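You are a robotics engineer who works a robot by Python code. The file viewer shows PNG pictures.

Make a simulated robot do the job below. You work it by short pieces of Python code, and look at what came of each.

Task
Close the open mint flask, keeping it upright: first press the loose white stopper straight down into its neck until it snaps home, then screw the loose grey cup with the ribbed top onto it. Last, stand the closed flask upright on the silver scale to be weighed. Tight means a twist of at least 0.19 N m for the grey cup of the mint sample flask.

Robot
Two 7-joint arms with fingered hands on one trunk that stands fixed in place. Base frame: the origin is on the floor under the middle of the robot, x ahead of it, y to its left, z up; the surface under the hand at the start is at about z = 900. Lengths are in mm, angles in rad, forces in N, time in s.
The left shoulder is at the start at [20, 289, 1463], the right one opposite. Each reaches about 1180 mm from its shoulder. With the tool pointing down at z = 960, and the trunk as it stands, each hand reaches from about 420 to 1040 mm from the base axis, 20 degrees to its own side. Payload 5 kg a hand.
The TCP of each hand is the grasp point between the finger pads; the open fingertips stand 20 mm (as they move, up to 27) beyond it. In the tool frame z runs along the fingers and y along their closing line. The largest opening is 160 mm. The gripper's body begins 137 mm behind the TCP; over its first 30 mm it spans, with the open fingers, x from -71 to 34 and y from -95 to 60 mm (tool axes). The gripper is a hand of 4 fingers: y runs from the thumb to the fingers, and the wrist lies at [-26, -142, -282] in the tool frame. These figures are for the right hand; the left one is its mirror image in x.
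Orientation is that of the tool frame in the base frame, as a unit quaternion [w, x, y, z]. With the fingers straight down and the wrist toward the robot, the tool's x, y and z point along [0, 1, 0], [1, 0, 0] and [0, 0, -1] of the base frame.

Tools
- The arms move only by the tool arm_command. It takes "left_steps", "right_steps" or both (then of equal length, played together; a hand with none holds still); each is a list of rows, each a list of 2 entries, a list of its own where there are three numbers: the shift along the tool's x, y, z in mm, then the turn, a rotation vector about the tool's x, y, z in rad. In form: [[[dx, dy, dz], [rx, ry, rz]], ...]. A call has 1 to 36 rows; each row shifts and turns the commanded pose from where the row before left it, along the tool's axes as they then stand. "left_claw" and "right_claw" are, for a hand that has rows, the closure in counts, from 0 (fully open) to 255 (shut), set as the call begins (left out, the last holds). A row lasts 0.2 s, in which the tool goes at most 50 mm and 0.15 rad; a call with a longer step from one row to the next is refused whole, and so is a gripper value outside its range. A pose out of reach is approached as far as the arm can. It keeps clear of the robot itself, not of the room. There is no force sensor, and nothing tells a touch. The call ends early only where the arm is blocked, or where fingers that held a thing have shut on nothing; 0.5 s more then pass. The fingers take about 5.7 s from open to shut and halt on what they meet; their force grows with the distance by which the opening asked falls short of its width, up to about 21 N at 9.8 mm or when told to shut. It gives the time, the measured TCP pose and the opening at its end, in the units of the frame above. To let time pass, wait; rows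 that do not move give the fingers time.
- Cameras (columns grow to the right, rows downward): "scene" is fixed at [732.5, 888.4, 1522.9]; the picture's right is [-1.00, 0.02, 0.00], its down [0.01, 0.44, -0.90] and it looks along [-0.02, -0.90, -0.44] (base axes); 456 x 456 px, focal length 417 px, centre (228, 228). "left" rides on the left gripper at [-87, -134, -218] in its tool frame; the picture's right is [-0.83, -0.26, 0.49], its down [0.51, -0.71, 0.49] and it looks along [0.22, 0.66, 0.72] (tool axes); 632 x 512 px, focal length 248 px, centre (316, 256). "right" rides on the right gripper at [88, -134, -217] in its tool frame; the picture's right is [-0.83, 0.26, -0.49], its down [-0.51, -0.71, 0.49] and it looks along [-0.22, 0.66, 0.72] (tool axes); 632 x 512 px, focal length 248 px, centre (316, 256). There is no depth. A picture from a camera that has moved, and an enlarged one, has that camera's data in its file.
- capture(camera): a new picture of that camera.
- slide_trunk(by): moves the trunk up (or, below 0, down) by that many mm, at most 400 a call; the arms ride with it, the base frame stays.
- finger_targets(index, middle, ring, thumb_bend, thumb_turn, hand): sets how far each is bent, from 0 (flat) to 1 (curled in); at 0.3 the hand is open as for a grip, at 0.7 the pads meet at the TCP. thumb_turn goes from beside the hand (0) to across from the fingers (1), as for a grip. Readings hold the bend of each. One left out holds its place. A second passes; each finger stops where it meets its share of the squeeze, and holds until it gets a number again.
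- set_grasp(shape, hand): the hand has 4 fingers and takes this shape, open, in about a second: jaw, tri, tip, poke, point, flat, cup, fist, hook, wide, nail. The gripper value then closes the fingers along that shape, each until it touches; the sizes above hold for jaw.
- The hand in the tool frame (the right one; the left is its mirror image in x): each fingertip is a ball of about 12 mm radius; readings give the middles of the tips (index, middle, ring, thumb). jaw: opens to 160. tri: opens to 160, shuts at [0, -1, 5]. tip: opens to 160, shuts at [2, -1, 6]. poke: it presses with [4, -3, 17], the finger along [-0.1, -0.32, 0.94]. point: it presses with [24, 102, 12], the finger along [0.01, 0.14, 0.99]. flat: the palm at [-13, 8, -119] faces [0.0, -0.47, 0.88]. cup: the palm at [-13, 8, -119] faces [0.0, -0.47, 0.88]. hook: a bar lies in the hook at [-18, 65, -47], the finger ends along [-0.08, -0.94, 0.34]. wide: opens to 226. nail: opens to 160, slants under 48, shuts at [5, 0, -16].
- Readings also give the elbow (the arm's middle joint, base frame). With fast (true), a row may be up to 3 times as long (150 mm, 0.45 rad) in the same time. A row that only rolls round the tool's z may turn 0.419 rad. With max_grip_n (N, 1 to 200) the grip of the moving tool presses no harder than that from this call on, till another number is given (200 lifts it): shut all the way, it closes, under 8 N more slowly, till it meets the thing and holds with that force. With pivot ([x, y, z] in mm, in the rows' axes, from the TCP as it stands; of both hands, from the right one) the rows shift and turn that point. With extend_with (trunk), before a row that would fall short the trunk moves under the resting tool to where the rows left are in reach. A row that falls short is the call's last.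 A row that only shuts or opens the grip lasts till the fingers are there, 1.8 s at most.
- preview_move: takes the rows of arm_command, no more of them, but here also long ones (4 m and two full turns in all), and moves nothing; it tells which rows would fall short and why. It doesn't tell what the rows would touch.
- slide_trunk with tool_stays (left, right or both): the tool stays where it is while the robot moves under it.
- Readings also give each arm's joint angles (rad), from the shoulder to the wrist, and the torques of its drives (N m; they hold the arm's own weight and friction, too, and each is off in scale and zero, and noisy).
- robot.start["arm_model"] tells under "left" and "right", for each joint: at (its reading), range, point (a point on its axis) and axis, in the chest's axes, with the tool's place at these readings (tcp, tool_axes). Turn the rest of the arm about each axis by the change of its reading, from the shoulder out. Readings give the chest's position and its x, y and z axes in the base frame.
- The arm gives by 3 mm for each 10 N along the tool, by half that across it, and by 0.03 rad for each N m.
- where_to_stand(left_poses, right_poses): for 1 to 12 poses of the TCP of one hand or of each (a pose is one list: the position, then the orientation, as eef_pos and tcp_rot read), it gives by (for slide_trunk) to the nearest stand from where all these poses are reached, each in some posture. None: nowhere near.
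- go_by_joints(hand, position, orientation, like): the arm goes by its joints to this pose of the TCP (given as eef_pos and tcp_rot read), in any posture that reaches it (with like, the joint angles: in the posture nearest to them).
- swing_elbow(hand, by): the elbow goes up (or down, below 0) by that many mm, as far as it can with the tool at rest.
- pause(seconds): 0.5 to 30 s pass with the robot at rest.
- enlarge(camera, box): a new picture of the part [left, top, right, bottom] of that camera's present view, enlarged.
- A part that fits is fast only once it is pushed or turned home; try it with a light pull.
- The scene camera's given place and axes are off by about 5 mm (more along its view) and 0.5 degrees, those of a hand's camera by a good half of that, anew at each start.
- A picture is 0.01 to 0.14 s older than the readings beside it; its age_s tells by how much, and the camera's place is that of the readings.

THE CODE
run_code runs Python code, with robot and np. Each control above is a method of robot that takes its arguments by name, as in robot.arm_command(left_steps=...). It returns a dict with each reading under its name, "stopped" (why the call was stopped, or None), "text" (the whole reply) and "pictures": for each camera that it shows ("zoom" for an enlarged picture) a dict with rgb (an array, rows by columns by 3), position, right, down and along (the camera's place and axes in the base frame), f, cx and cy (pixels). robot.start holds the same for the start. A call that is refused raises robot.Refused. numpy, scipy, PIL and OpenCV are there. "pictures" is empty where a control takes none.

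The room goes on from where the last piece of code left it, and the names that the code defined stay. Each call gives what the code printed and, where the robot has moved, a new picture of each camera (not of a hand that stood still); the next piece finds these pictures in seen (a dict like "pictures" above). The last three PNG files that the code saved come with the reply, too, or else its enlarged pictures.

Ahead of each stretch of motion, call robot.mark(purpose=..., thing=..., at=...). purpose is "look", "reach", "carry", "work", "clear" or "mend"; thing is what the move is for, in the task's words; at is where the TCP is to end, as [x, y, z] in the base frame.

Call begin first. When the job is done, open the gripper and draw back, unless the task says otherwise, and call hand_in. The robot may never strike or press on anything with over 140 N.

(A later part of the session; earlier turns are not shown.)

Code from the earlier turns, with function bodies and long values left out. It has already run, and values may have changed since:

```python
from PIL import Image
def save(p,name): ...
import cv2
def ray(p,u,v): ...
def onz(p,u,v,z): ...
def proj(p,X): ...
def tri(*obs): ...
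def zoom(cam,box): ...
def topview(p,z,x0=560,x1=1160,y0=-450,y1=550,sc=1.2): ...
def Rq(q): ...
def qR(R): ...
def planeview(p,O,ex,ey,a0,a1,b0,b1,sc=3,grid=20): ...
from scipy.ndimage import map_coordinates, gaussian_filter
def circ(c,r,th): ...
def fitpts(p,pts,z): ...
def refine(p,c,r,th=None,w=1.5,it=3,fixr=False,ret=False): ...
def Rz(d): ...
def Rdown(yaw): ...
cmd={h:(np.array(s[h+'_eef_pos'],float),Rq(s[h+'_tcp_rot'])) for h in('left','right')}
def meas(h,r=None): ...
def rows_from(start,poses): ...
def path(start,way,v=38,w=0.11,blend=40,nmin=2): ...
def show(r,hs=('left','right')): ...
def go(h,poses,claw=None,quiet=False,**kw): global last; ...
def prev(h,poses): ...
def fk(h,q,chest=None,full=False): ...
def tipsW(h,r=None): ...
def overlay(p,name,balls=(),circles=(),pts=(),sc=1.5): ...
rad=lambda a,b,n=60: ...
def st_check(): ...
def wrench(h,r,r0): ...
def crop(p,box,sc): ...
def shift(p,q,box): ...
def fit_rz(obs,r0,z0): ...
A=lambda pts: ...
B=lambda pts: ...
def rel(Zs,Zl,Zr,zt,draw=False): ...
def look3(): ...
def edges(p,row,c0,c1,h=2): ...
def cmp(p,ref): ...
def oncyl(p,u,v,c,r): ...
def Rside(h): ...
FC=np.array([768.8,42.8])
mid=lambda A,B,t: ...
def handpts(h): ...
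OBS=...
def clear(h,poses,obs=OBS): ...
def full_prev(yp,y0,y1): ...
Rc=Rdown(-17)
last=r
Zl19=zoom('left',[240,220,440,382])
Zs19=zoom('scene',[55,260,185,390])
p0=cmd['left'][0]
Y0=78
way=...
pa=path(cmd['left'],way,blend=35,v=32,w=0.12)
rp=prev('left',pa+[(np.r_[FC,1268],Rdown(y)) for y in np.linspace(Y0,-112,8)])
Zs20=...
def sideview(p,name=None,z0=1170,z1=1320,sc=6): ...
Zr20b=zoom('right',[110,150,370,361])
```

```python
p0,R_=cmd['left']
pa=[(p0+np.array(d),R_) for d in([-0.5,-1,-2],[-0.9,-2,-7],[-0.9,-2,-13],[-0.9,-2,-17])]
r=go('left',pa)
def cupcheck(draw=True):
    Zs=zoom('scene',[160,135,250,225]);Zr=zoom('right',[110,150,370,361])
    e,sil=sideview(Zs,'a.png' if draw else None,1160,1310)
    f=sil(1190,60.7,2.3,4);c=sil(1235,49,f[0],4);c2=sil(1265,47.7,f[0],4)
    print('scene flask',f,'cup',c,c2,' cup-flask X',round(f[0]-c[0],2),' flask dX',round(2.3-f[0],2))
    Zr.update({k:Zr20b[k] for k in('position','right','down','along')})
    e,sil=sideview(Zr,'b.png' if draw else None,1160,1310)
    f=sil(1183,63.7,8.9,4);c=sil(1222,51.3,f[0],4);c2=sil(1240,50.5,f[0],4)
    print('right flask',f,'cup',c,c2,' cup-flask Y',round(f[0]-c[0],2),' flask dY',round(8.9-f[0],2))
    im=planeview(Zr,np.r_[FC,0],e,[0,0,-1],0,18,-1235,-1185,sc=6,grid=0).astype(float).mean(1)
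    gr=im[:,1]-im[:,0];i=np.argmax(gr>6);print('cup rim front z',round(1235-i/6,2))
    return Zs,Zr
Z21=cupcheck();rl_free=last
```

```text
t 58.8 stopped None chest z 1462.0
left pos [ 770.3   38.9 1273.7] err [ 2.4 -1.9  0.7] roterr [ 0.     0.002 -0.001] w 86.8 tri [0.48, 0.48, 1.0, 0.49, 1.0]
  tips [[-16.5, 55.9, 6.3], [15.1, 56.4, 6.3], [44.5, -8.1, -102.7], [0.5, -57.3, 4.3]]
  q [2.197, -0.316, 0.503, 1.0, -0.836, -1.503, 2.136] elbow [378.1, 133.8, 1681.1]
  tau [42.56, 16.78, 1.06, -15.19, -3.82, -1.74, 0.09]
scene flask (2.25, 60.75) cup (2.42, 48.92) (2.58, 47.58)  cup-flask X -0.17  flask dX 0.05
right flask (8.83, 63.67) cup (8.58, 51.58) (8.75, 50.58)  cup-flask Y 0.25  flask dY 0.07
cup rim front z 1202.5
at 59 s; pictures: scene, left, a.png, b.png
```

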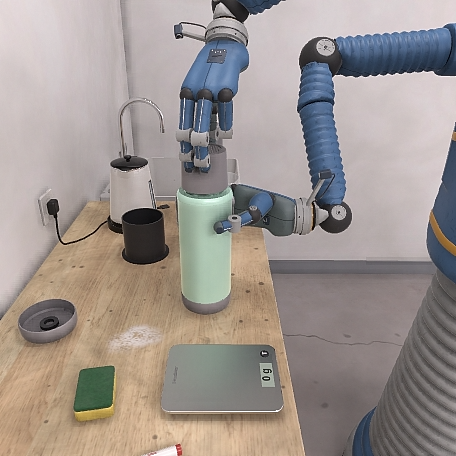

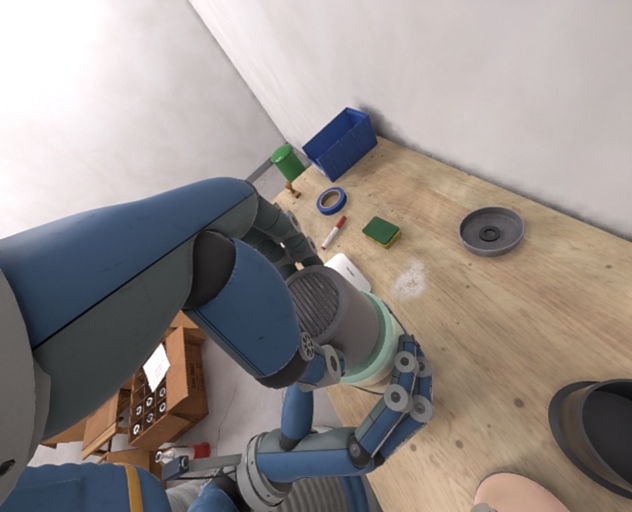

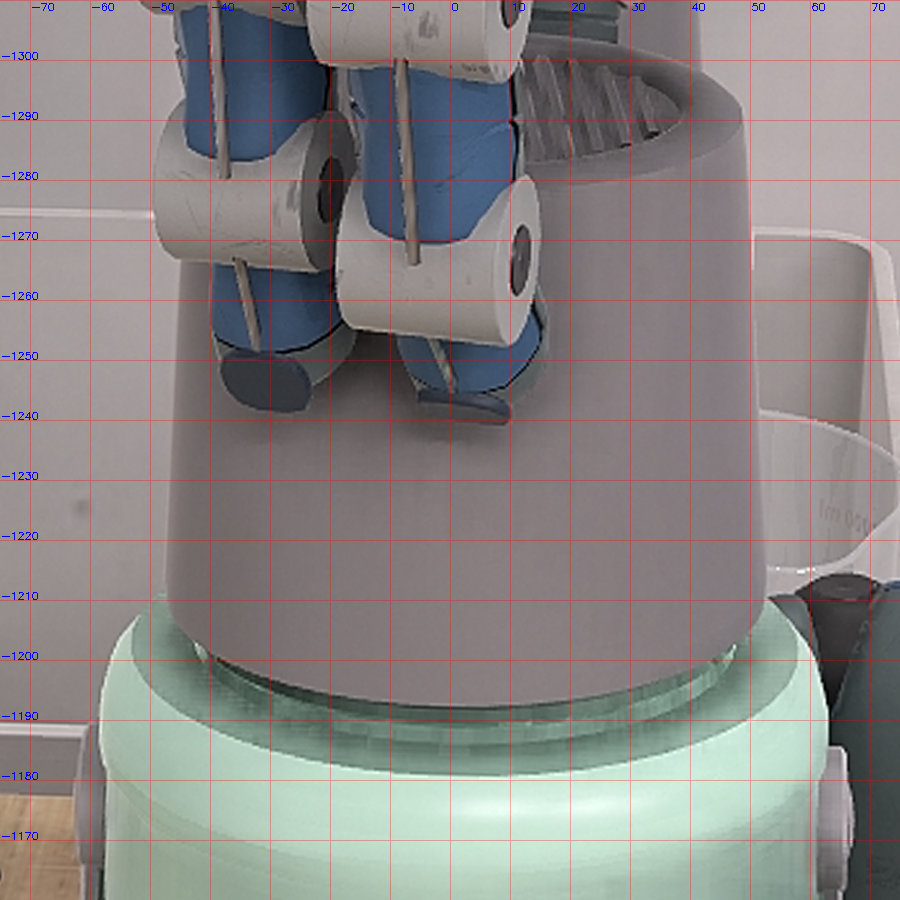

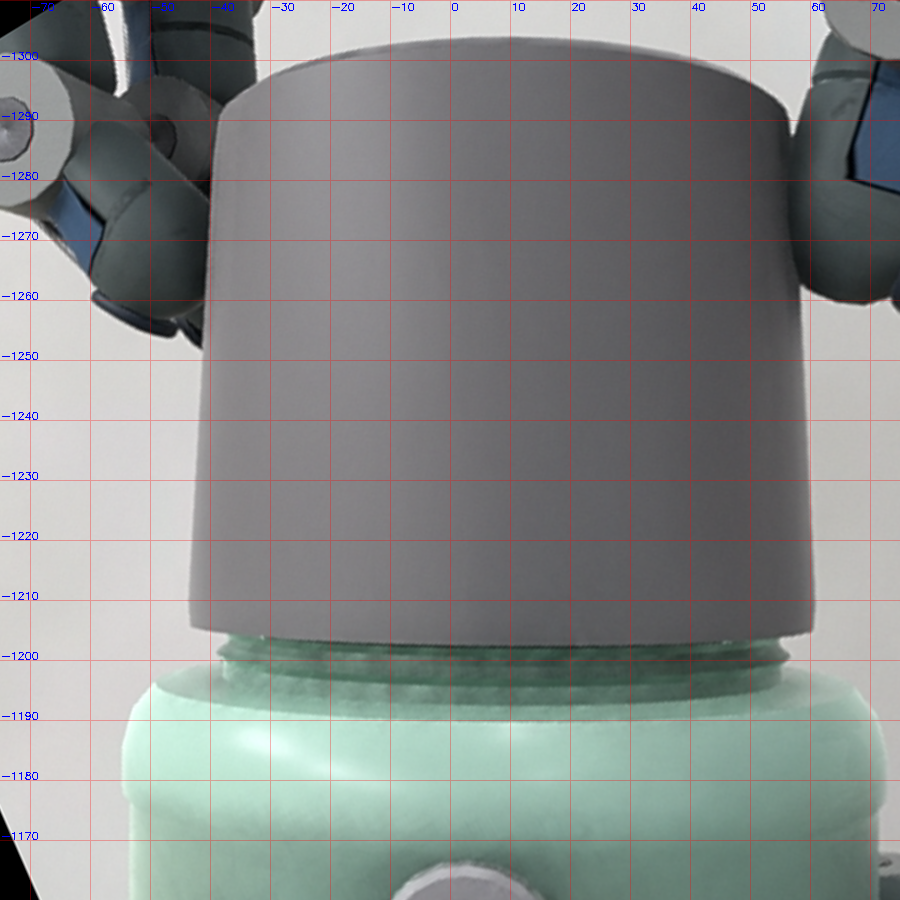

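```python
p0,R_=cmd['left']
pa=[(p0+np.array([0,0,-d]),R_) for d in(1.5,3.5,5.5,6.5)]
r=go('left',pa)
print(wrench('left',r,rl_free))
Z22=cupcheck()
```

```text
t 59.8 stopped None chest z 1462.3
left pos [ 771.1   40.2 1268.9] err [ 3.2 -0.6  2.4] roterr [ 0.002  0.002 -0.001] w 86.8 tri [0.48, 0.48, 1.0, 0.49, 1.0]
  tips [[-14.8, 55.8, 6.6], [15.5, 55.4, 6.2], [44.5, -8.1, -102.7], [0.5, -57.3, 4.3]]
  q [2.175, -0.288, 0.56, 1.002, -0.902, -1.527, 2.164] elbow [383.2, 145.9, 1679.0]
  tau [41.25, 16.68, 3.56, -15.93, -3.89, -1.56, 0.08]
(array([-0.107, -1.367,  1.176]), array([-1.31, -0.1 ,  2.5 , -0.74, -0.07,  0.18, -0.01]))
scene flask (1.92, 60.75) cup (2.25, 48.75) (1.0, 49.0)  cup-flask X -0.33  flask dX 0.38
right flask (8.83, 63.67) cup (9.0, 51.33) (9.0, 50.5)  cup-flask Y -0.17  flask dY 0.07
cup rim front z 1197.5
at 60 s; pictures: scene, left, a.png, b.png
```

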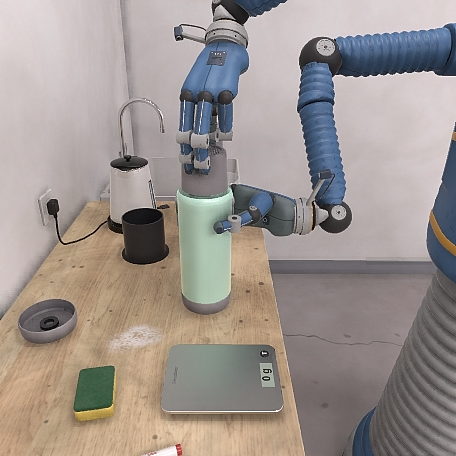

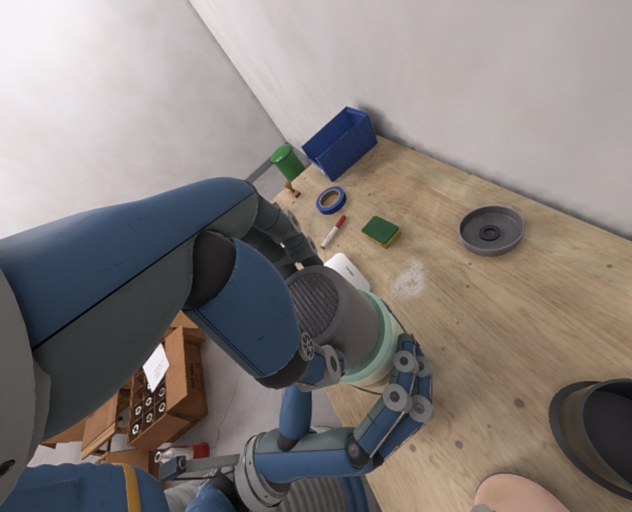

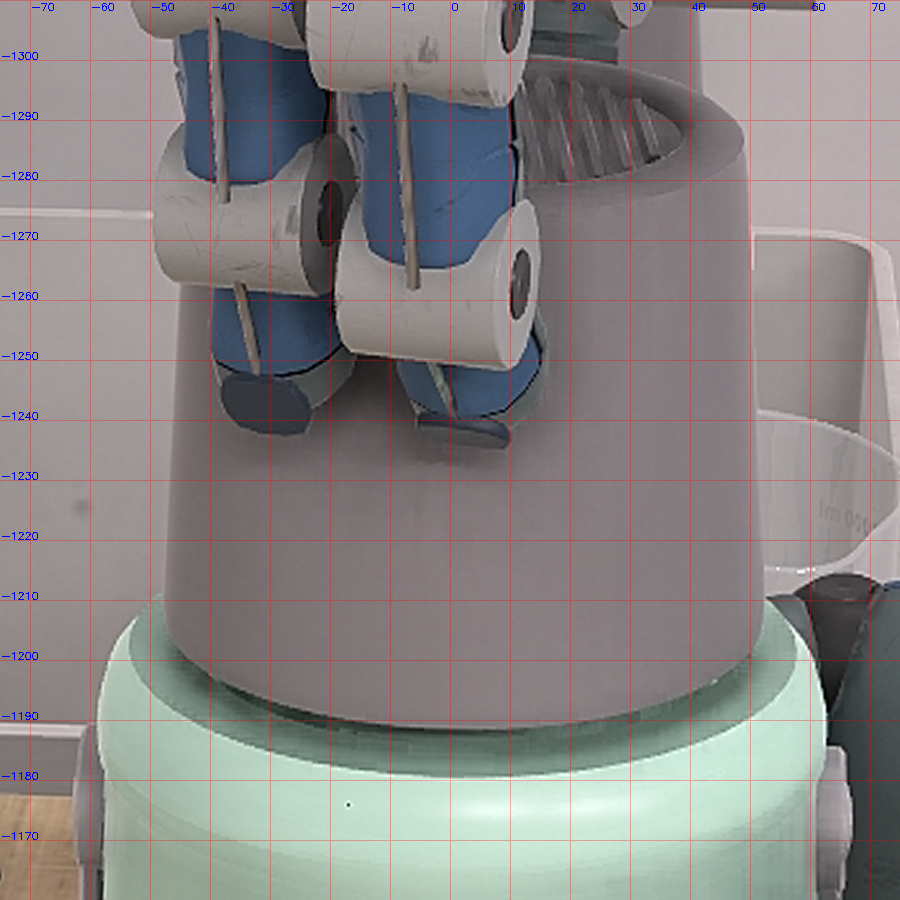

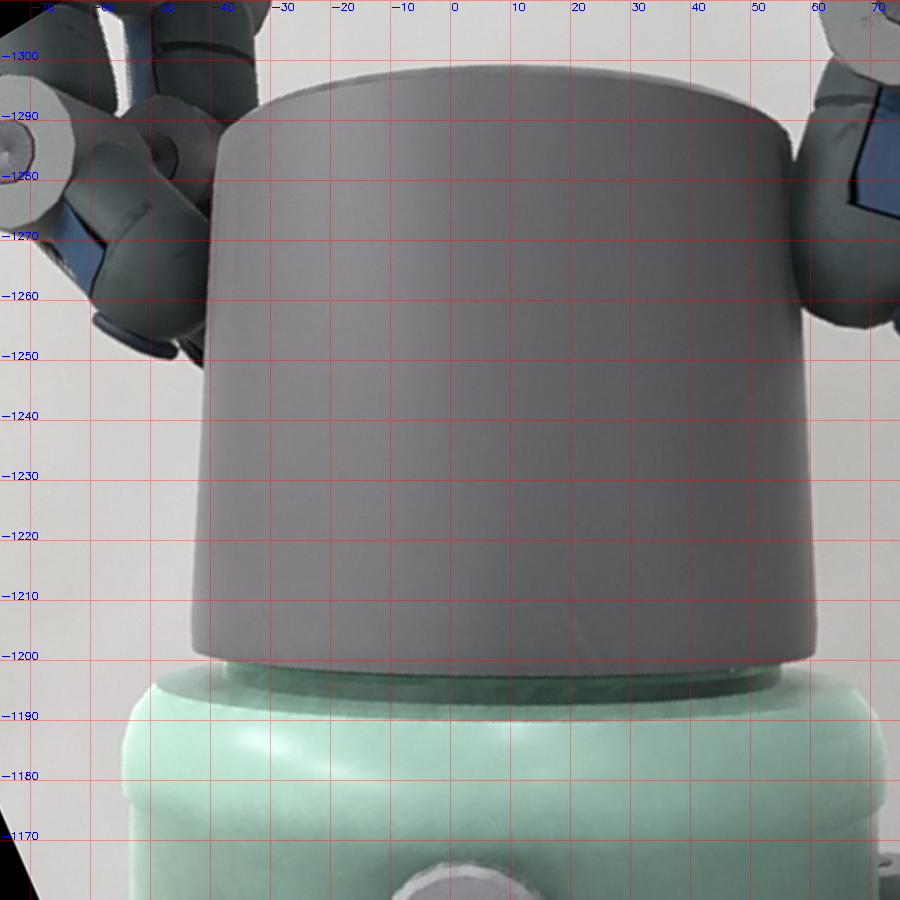

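```python
robot.mark(purpose='work',thing='grey cup',at=[770,40,1266])
yaw=Y0
def turn(to,dp,rate=0.11,**kw):
    global yaw
    p0=cmd['left'][0];T=abs(np.radians(to-yaw))/rate;n=2
    while True:
        k=np.arange(n)+0.5;sp=np.minimum(1,np.minimum(k+0.3,n-k+0.3)/2.0)
        if sp.sum()>=T:break
        n+=1
    us=np.cumsum(sp)/sp.sum()
    pa=[(p0+np.array(dp,float)*u,Rdown(yaw+(to-yaw)*u)) for u in us]
    r=go('left',pa,**kw);yaw=to
    print('right',r['right_eef_pos'],r['right_joint torques'],r['right_width'])
    return r
def ribs(name=None):
    Z=zoom('left',[270,250,376,336]);p,R=meas('left');c=np.r_[p[:2],1285.5]
    Z2=zoom('left',[260,240,420,370])
    im=planeview(Z2,c,[1,0,0],[0,-1,0],-50,50,-50,50,sc=6,grid=0)
    g=cv2.cvtColor(im,cv2.COLOR_RGB2GRAY).astype(float)
    yy,xx=np.mgrid[0:600,0:600];m=(np.hypot(xx-300,yy-300)<27*6)&(im[...,2].astype(int)-im[...,0]<14)
    m=cv2.erode(m.astype(np.uint8),np.ones((25,25)))
    h=(g-gaussian_filter(g,14))*gaussian_filter(m.astype(float),10)
    F=np.abs(np.fft.fftshift(np.fft.fft2(h,(2400,2400))));ky,kx=np.mgrid[-1200:1200,-1200:1200];rr=np.hypot(kx,ky)
    F[(rr<55)|(rr>200)]=0;i=np.unravel_index(F.argmax(),F.shape)
    if name:save(Z2,name)
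    return round(float(np.degrees(np.arctan2(-ky[i],kx[i]))%180),1)
rib0=ribs();print('rib',rib0)
r=turn(35,[0.5,0,-1.5])
Z23=cupcheck();print('rib',ribs('c.png'),'expected',(rib0+yaw-Y0)%180)
```

```text
rib 6.5
t 62.0 stopped None chest z 1463.1
left pos [ 769.9   39.  1269.8] err [ 1.5 -1.8  4.8] roterr [0.002 0.004 0.004] w 86.8 tri [0.48, 0.48, 1.0, 0.49, 1.0]
  tips [[-15.7, 55.6, 7.6], [14.9, 55.9, 6.5], [45.6, -7.6, -103.7], [-1.3, -57.4, 3.9]]
  q [2.347, -0.106, 0.623, 1.456, -1.21, -1.023, 1.812] elbow [357.3, 223.7, 1753.4]
  tau [38.5, 13.14, 9.23, -15.02, -3.0, -0.4, -0.05]
right [775.7, 44.5, 1134.5] [38.05, -2.2, 18.97, -11.15, -4.56, 5.38, 0.06] 108.9
scene flask (1.92, 60.75) cup (2.25, 48.75) (2.08, 48.08)  cup-flask X -0.33  flask dX 0.38
right flask (9.0, 63.5) cup (9.17, 51.33) (9.25, 50.42)  cup-flask Y -0.17  flask dY -0.1
cup rim front z 1197.0
rib 144.1 expected 143.5
at 62 s; pictures: scene, left, a.png, b.png, c.png
```

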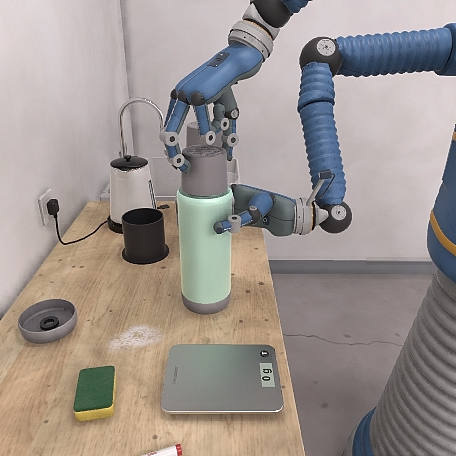

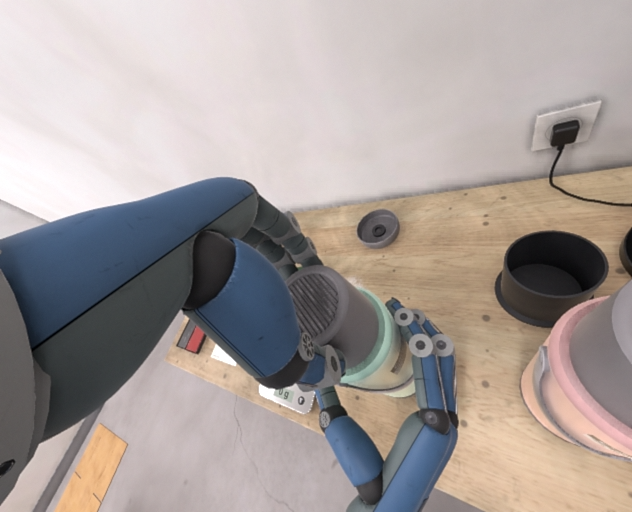

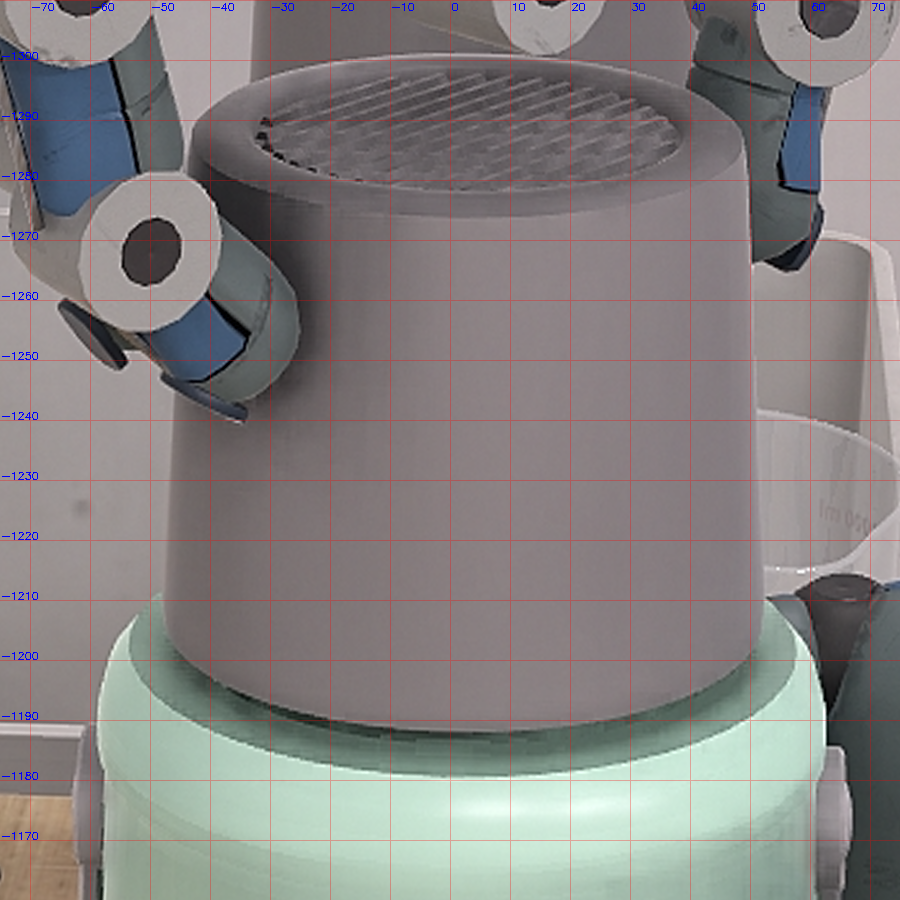

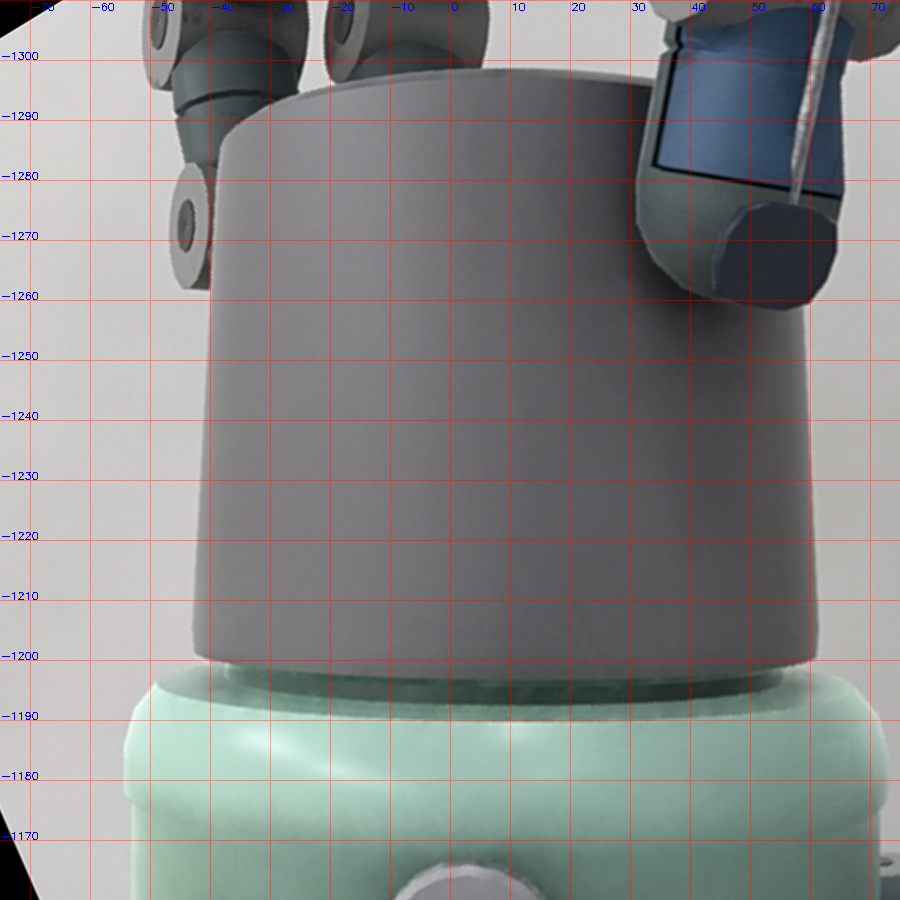

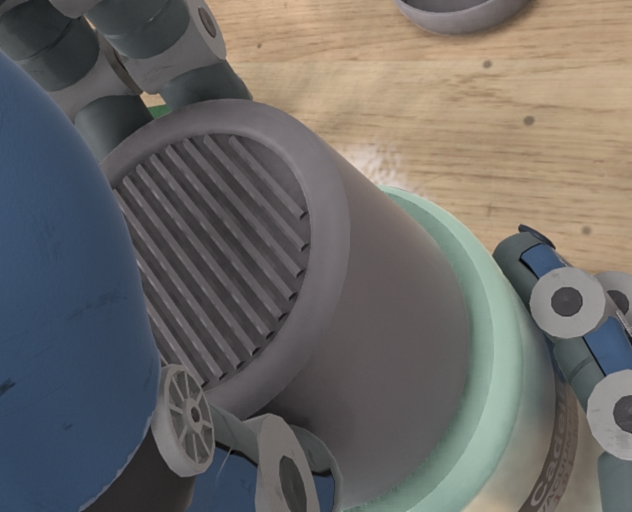

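```python
r=turn(-45,[0.3,0,-0.5])
Z24=cupcheck();print('rib',ribs('c.png'),'expected',(rib0+yaw-Y0)%180)
```

```text
t 65.5 stopped None chest z 1462.2
left pos [ 769.8   40.2 1269.5] err [ 1.1 -0.6  5. ] roterr [-0.003  0.001 -0.001] w 86.7 tri [0.48, 0.48, 1.0, 0.49, 1.0]
  tips [[-15.7, 55.6, 7.6], [14.9, 55.9, 6.5], [45.6, -7.6, -103.7], [-1.3, -57.4, 3.9]]
  q [2.077, 0.431, 1.011, 1.51, -1.176, -0.656, 0.152] elbow [397.1, 446.5, 1651.8]
  tau [41.09, 1.46, 28.63, -10.25, -0.31, 2.72, -0.04]
right [774.0, 44.3, 1134.7] [39.51, -1.12, 19.66, -11.02, -5.26, 5.94, -0.12] 110.6
scene flask (1.58, 60.92) cup (2.0, 48.83) (3.83, 49.33)  cup-flask X -0.42  flask dX 0.72
right flask (8.75, 63.42) cup (8.75, 51.08) (8.67, 50.17)  cup-flask Y 0.0  flask dY 0.15
cup rim front z 1195.83
rib 63.4 expected 63.5
at 65 s; pictures: scene, left, a.png, b.png, c.png
```

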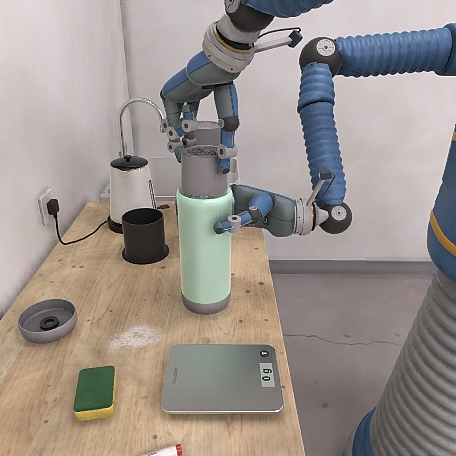

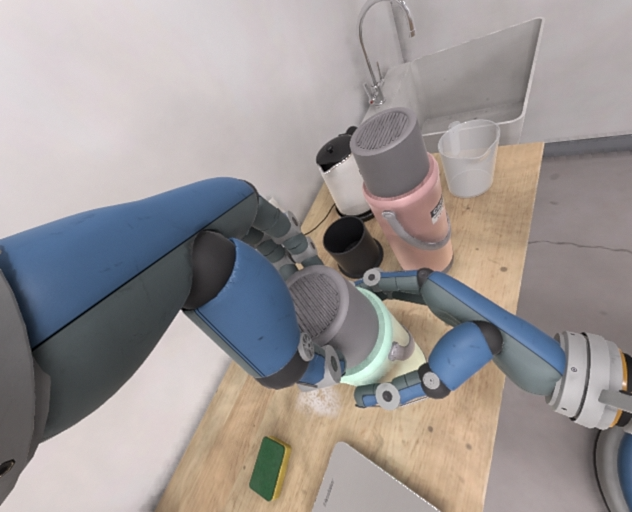

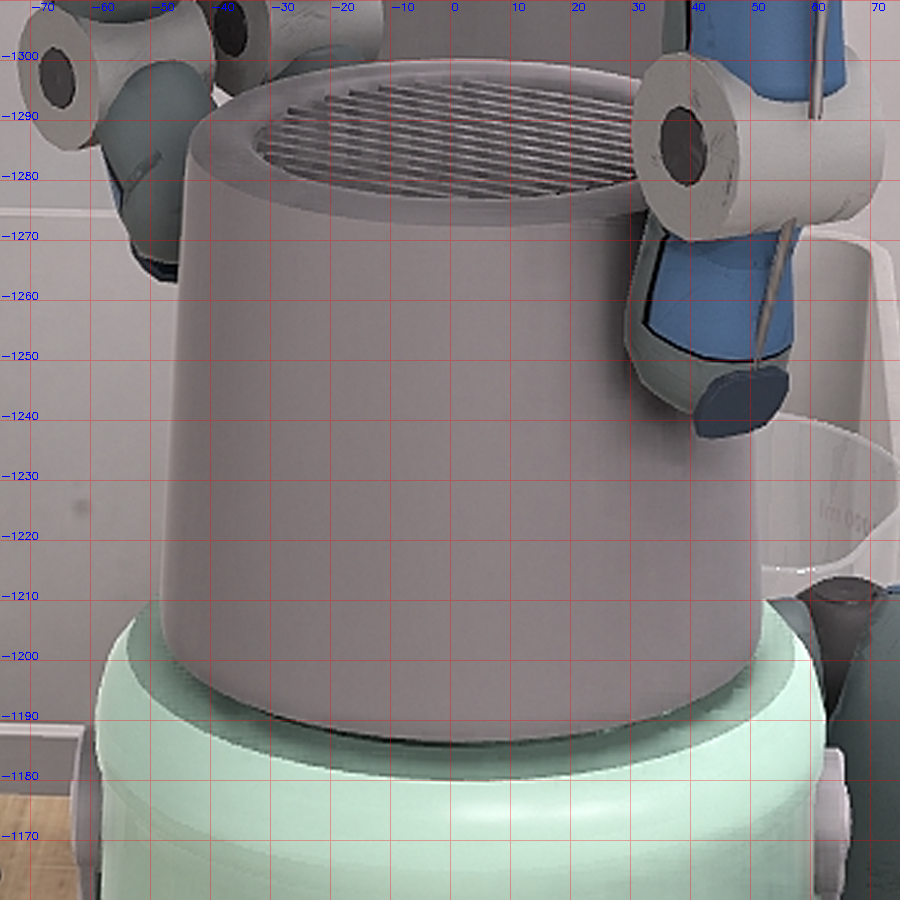

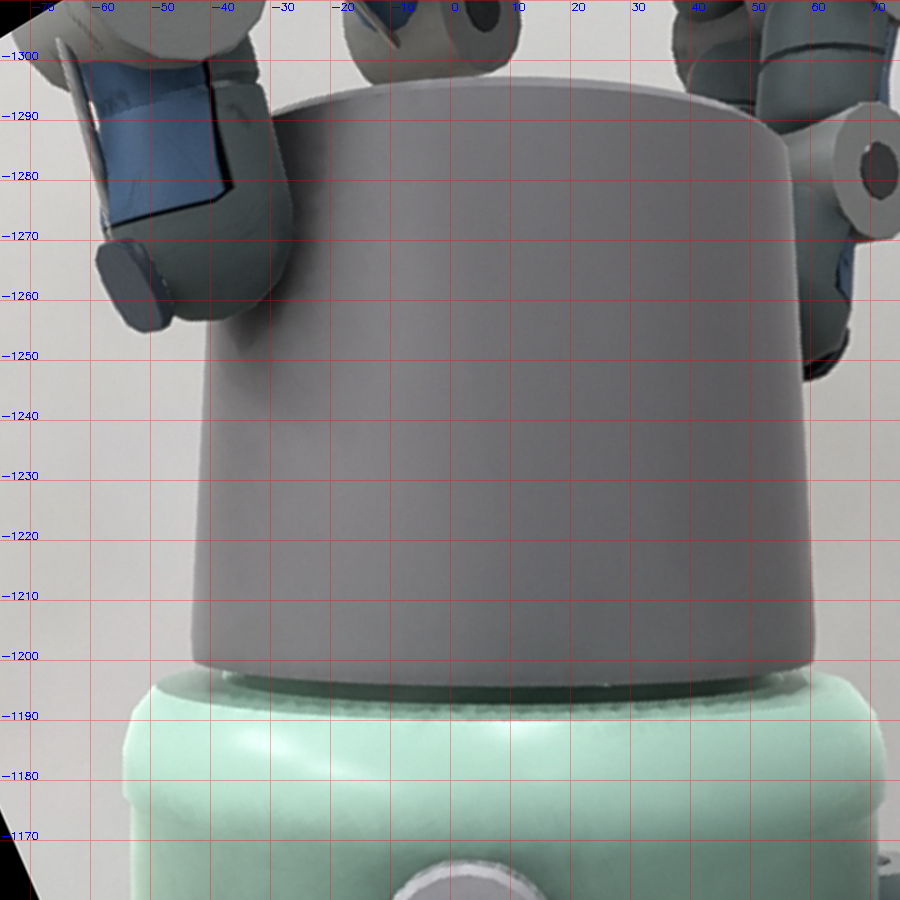

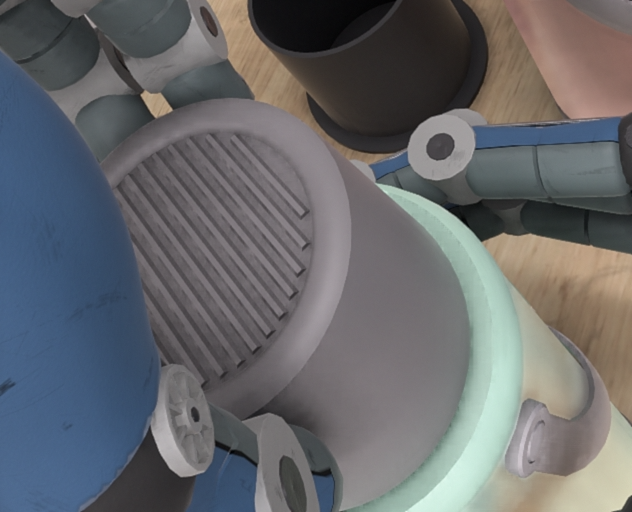

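```python
rp=prev('left',[(cmd['left'][0],Rdown(y)) for y in np.linspace(-52,-110,9)])
r=turn(-108,[-0.3,0,-0.5])
Z25=cupcheck();print('rib',ribs('c.png'),'expected',(rib0+yaw-Y0)%180)
```

```text
9 every row is in reach
left fingertips at the last pose, as now bent (base frame): [[737.0, -9.0, 1259.0], [766.0, -19.0, 1260.0], [815.0, 30.0, 1369.0], [789.0, 93.0, 1262.0]]
t 68.6 stopped None chest z 1462.4
left pos [ 772.6   40.1 1266.5] err [ 4.2 -0.7  2.5] roterr [0.003 0.004 0.001] w 86.9 tri [0.48, 0.48, 1.0, 0.49, 1.0]
  tips [[-15.7, 55.6, 7.6], [14.9, 55.9, 6.5], [45.6, -7.6, -103.7], [-1.6, -56.5, 3.7]]
  q [1.738, 0.222, 1.438, 0.785, -0.764, -1.461, -1.349] elbow [456.5, 355.3, 1534.8]
  tau [48.23, 0.55, 24.61, -4.49, 3.87, 0.51, -0.02]
right [773.9, 44.0, 1134.6] [40.67, -2.59, 20.42, -11.24, -5.51, 5.97, 0.02] 110.5
scene flask (1.67, 60.83) cup (2.17, 48.67) (2.42, 47.42)  cup-flask X -0.5  flask dX 0.63
right flask (9.17, 63.5) cup (9.25, 51.08) (9.25, 50.08)  cup-flask Y -0.08  flask dY -0.27
cup rim front z 1195.0
rib 0.7 expected 0.5
at 69 s; pictures: scene, left, a.png, b.png, c.png
```

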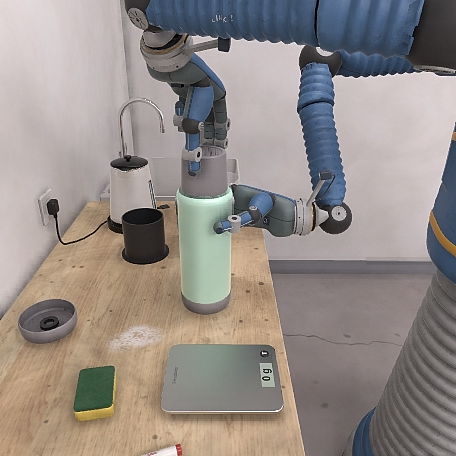

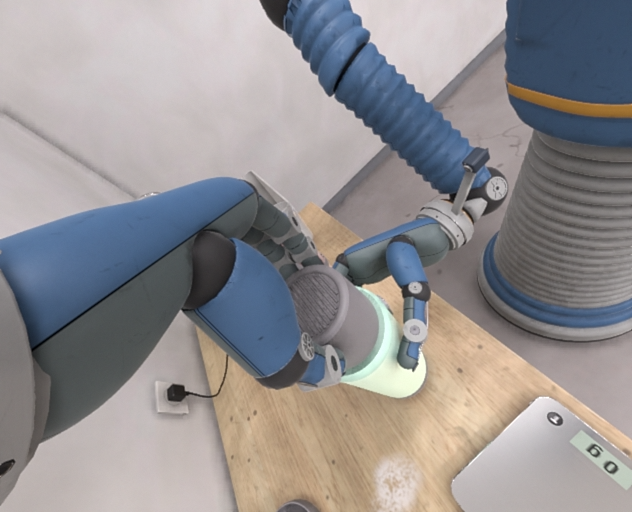

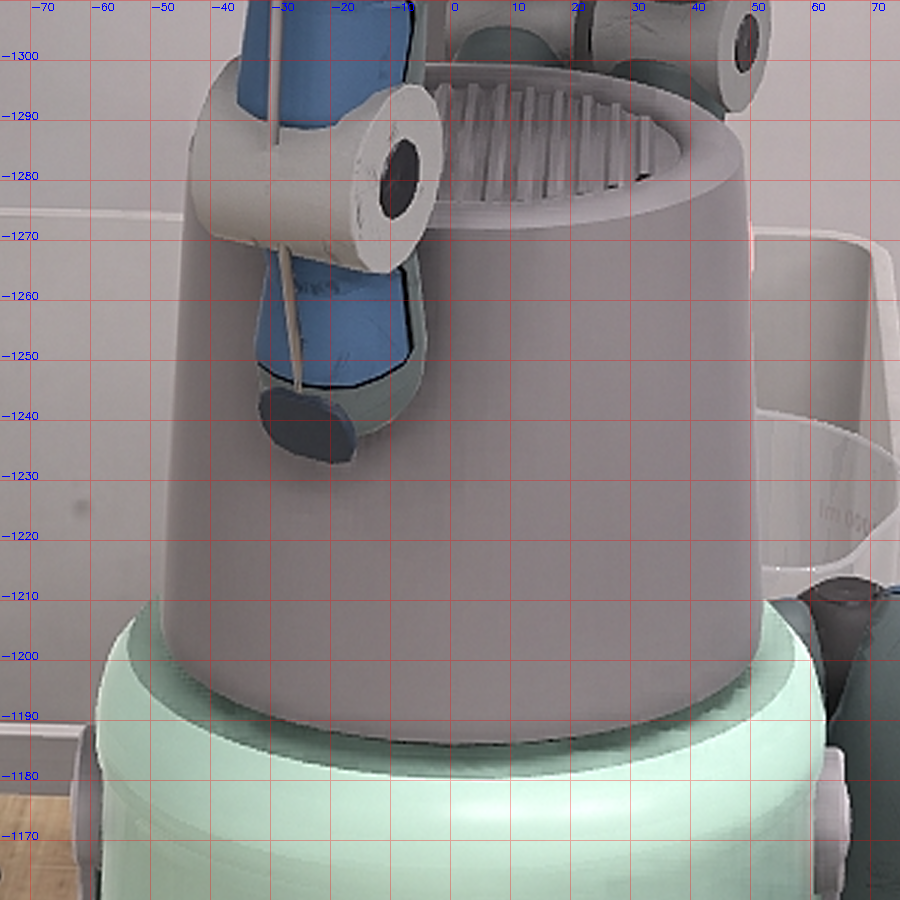

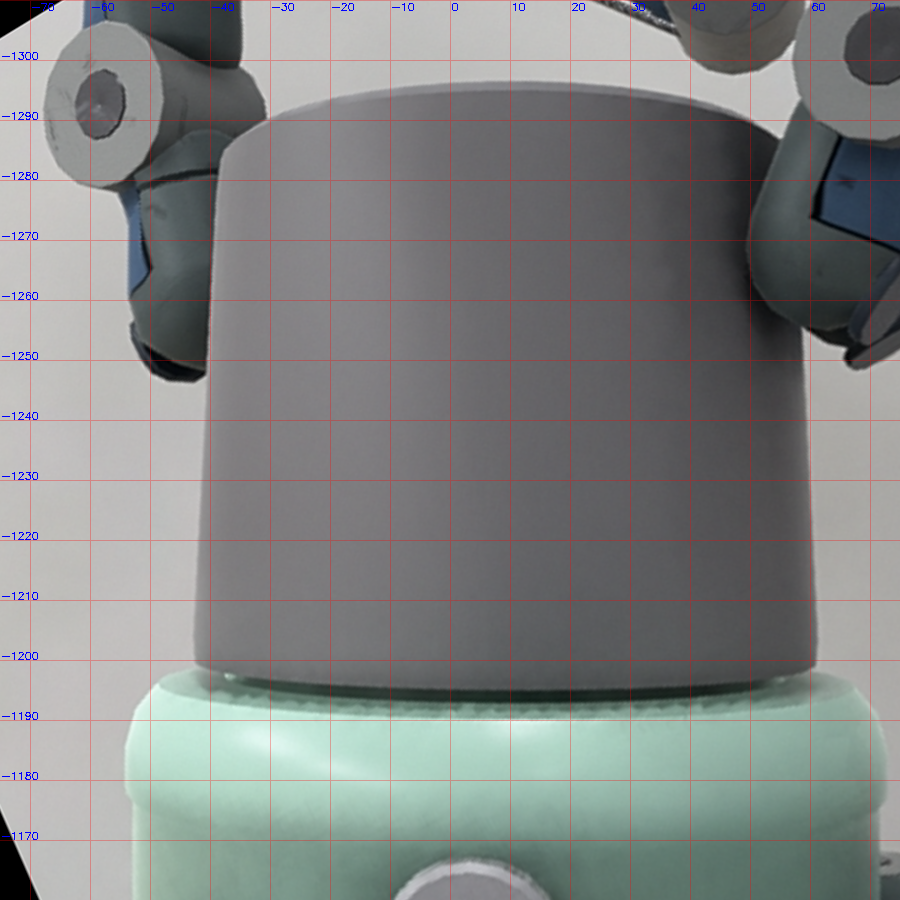

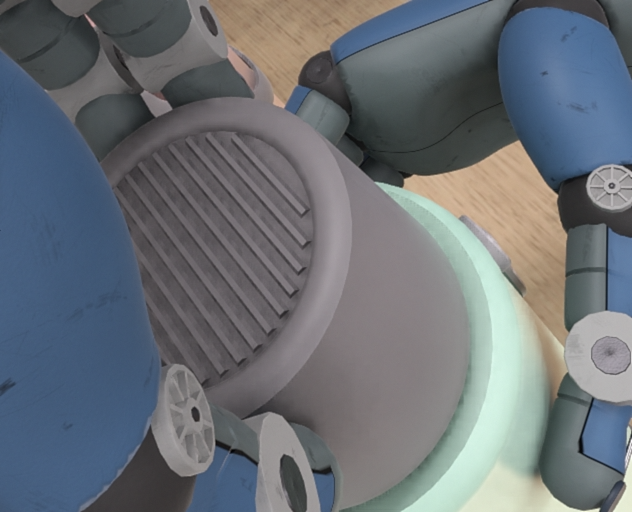

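```python
robot.mark(purpose='reach',thing='grey cup',at=[770,40,1266])
r=go('left',[cmd['left']],claw=74,quiet=True)
print(r['left_width'])
r=turn(78,[0,0,0.5],rate=0.2)
Zl26=zoom('left',[240,220,440,382])
Z26=cupcheck();print('rib',ribs('c.png'))
def cupinhand(Z):
    p,R=meas('left');c=refine(Z,[p[0],p[1],1283.5],45.4,th=rad(-143+yaw,17+yaw),w=3,it=4,fixr=True);print('cup rel TCP',c[0]-p,c[2])
cupinhand(Zl26)
```

```text
113.8
t 75.0 stopped None chest z 1463.3
left pos [ 769.9   37.3 1267.4] err [ 1.5 -3.5  2.9] roterr [0.004 0.002 0.003] w 113.9 tri [0.42, 0.42, 0.95, 0.42, 0.99]
  tips [[-16.2, 69.4, 7.0], [15.7, 68.1, 5.5], [45.1, -11.3, -86.5], [-0.2, -71.0, 4.2]]
  q [2.157, -0.278, 0.59, 0.998, -0.939, -1.545, 2.18] elbow [390.1, 147.9, 1674.7]
  tau [43.25, 15.2, 5.46, -15.58, -3.73, -1.92, 0.04]
right [773.9, 44.7, 1134.9] [40.34, -0.46, 19.85, -11.69, -4.89, 6.12, 0.11] 110.6
scene flask (1.92, 60.75) cup (2.42, 48.58) (2.75, 47.42)  cup-flask X -0.5  flask dX 0.38
right flask (9.08, 63.42) cup (9.17, 51.17) (9.17, 50.17)  cup-flask Y -0.09  flask dY -0.18
cup rim front z 1195.0
rib 1.4
cup rel TCP [-2.16   0.722 16.1  ] 0.129012641772055
at 75 s; pictures: scene, left, a.png, b.png, c.png
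```

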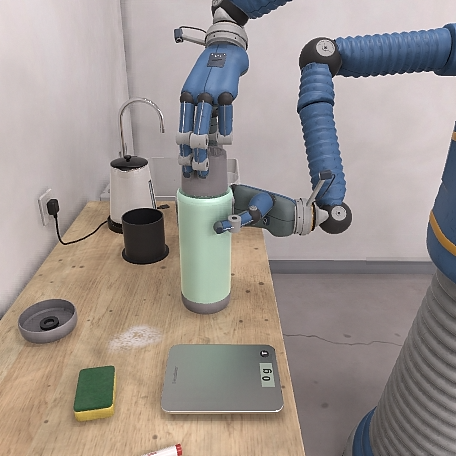

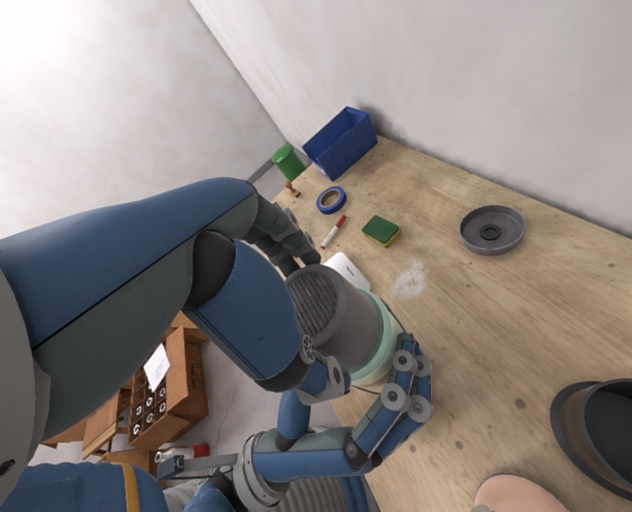

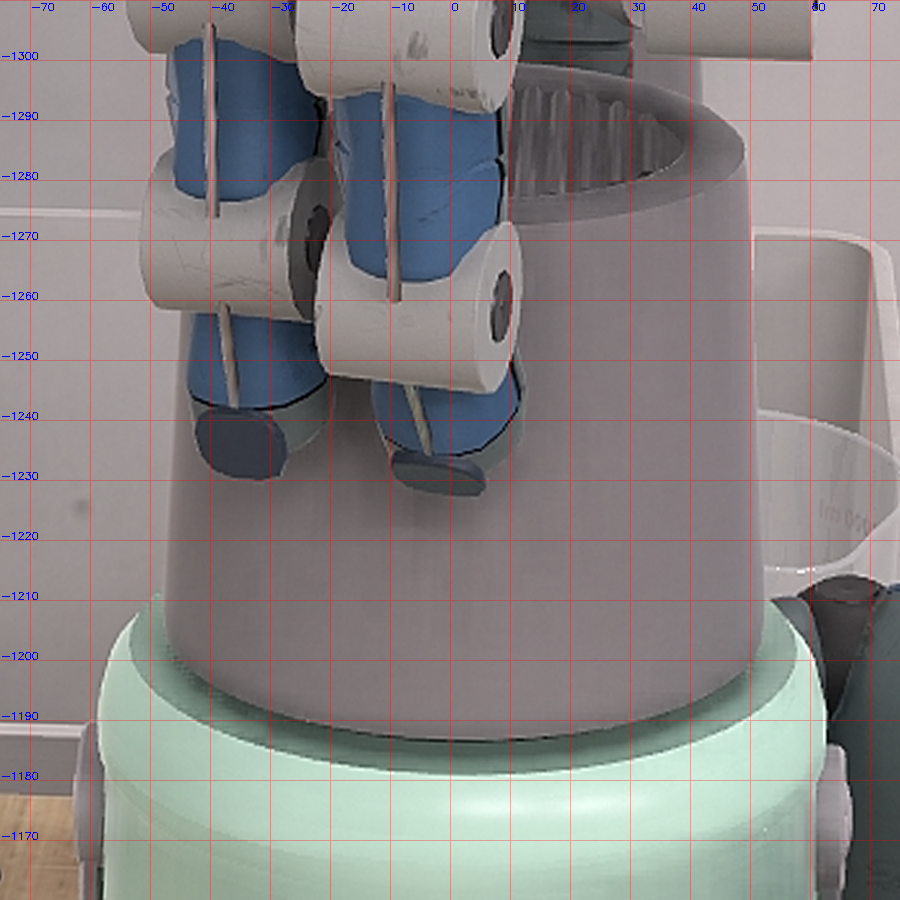

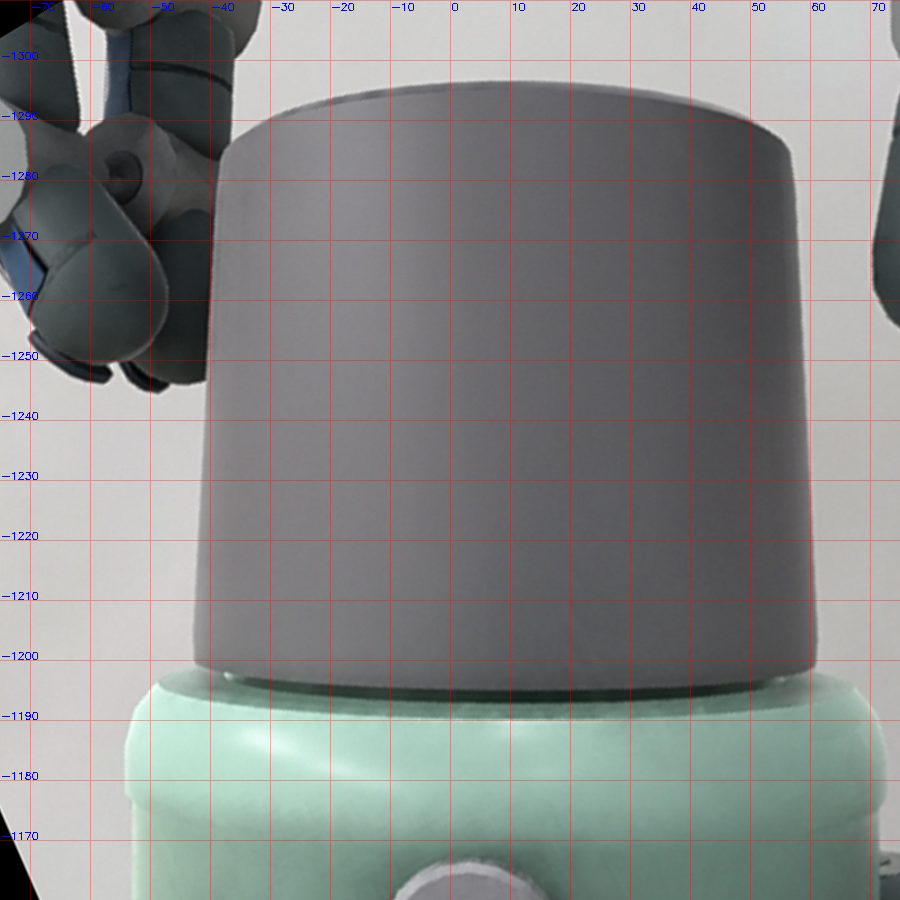

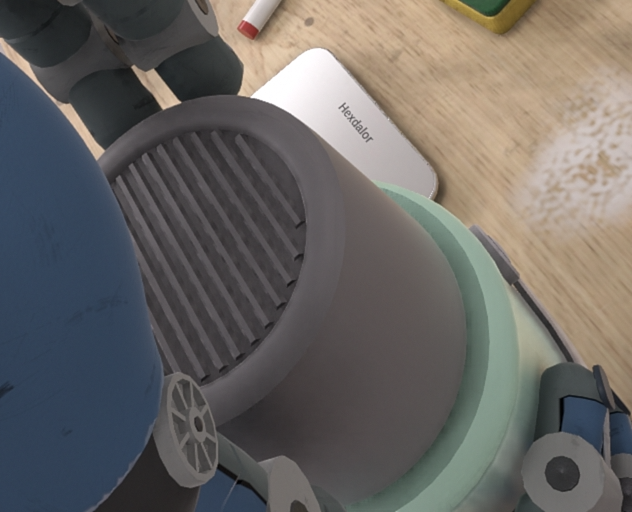

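```python
p0,R_=cmd['left'];p1=p0+[-1.0,0.6,0]
r=go('left',[(p1,R_),(p1,R_)],claw=255,max_grip_n=10)
if r['left_width']>92: r=go('left',[(p1,R_)],claw=255)
rib1=ribs();print(rib1)
robot.mark(purpose='work',thing='grey cup',at=[770,40,1265])
r=turn(-5,[0.8,-0.3,-1.6])
Z27=cupcheck();print('rib',ribs('c.png'),'expected',(rib1+yaw-Y0)%180)
```

```text
t 77.0 stopped None chest z 1463.3
left pos [ 770.5   38.  1266. ] err [ 3.1 -3.4  1.5] roterr [ 0.004  0.002 -0.001] w 86.9 tri [0.48, 0.48, 1.0, 0.49, 1.0]
  tips [[-14.3, 56.3, 6.8], [15.4, 55.5, 5.8], [44.6, -10.0, -99.5], [-0.1, -58.4, 4.7]]
  q [2.162, -0.274, 0.59, 1.007, -0.939, -1.538, 2.18] elbow [389.0, 149.4, 1678.5]
  tau [43.88, 14.75, 4.28, -16.06, -3.65, -2.21, 0.1]
1.4
t 80.7 stopped None chest z 1463.1
left pos [ 770.2   39.7 1265.4] err [ 2.  -1.4  2.5] roterr [ 0.002  0.004 -0.   ] w 87.3 tri [0.48, 0.48, 1.0, 0.48, 1.0]
  tips [[-14.3, 56.3, 6.8], [15.4, 55.5, 5.8], [43.9, -7.2, -103.4], [-0.1, -58.4, 4.7]]
  q [2.32, 0.166, 0.707, 1.627, -1.468, -0.672, 1.292] elbow [363.9, 341.8, 1747.1]
  tau [39.29, 6.62, 18.21, -14.66, -2.46, 0.98, -0.1]
right [774.3, 45.2, 1134.7] [39.6, -3.42, 20.13, -8.92, -5.82, 5.27, -0.16] 109.9
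scene flask (1.75, 60.75) cup (2.08, 48.75) (3.08, 45.08)  cup-flask X -0.33  flask dX 0.55
right flask (8.67, 63.5) cup (8.75, 51.08) (8.67, 50.17)  cup-flask Y -0.08  flask dY 0.23
cup rim front z 1193.5
rib 97.7 expected 98.4
at 81 s; pictures: scene, left, a.png, b.png, c.png
```

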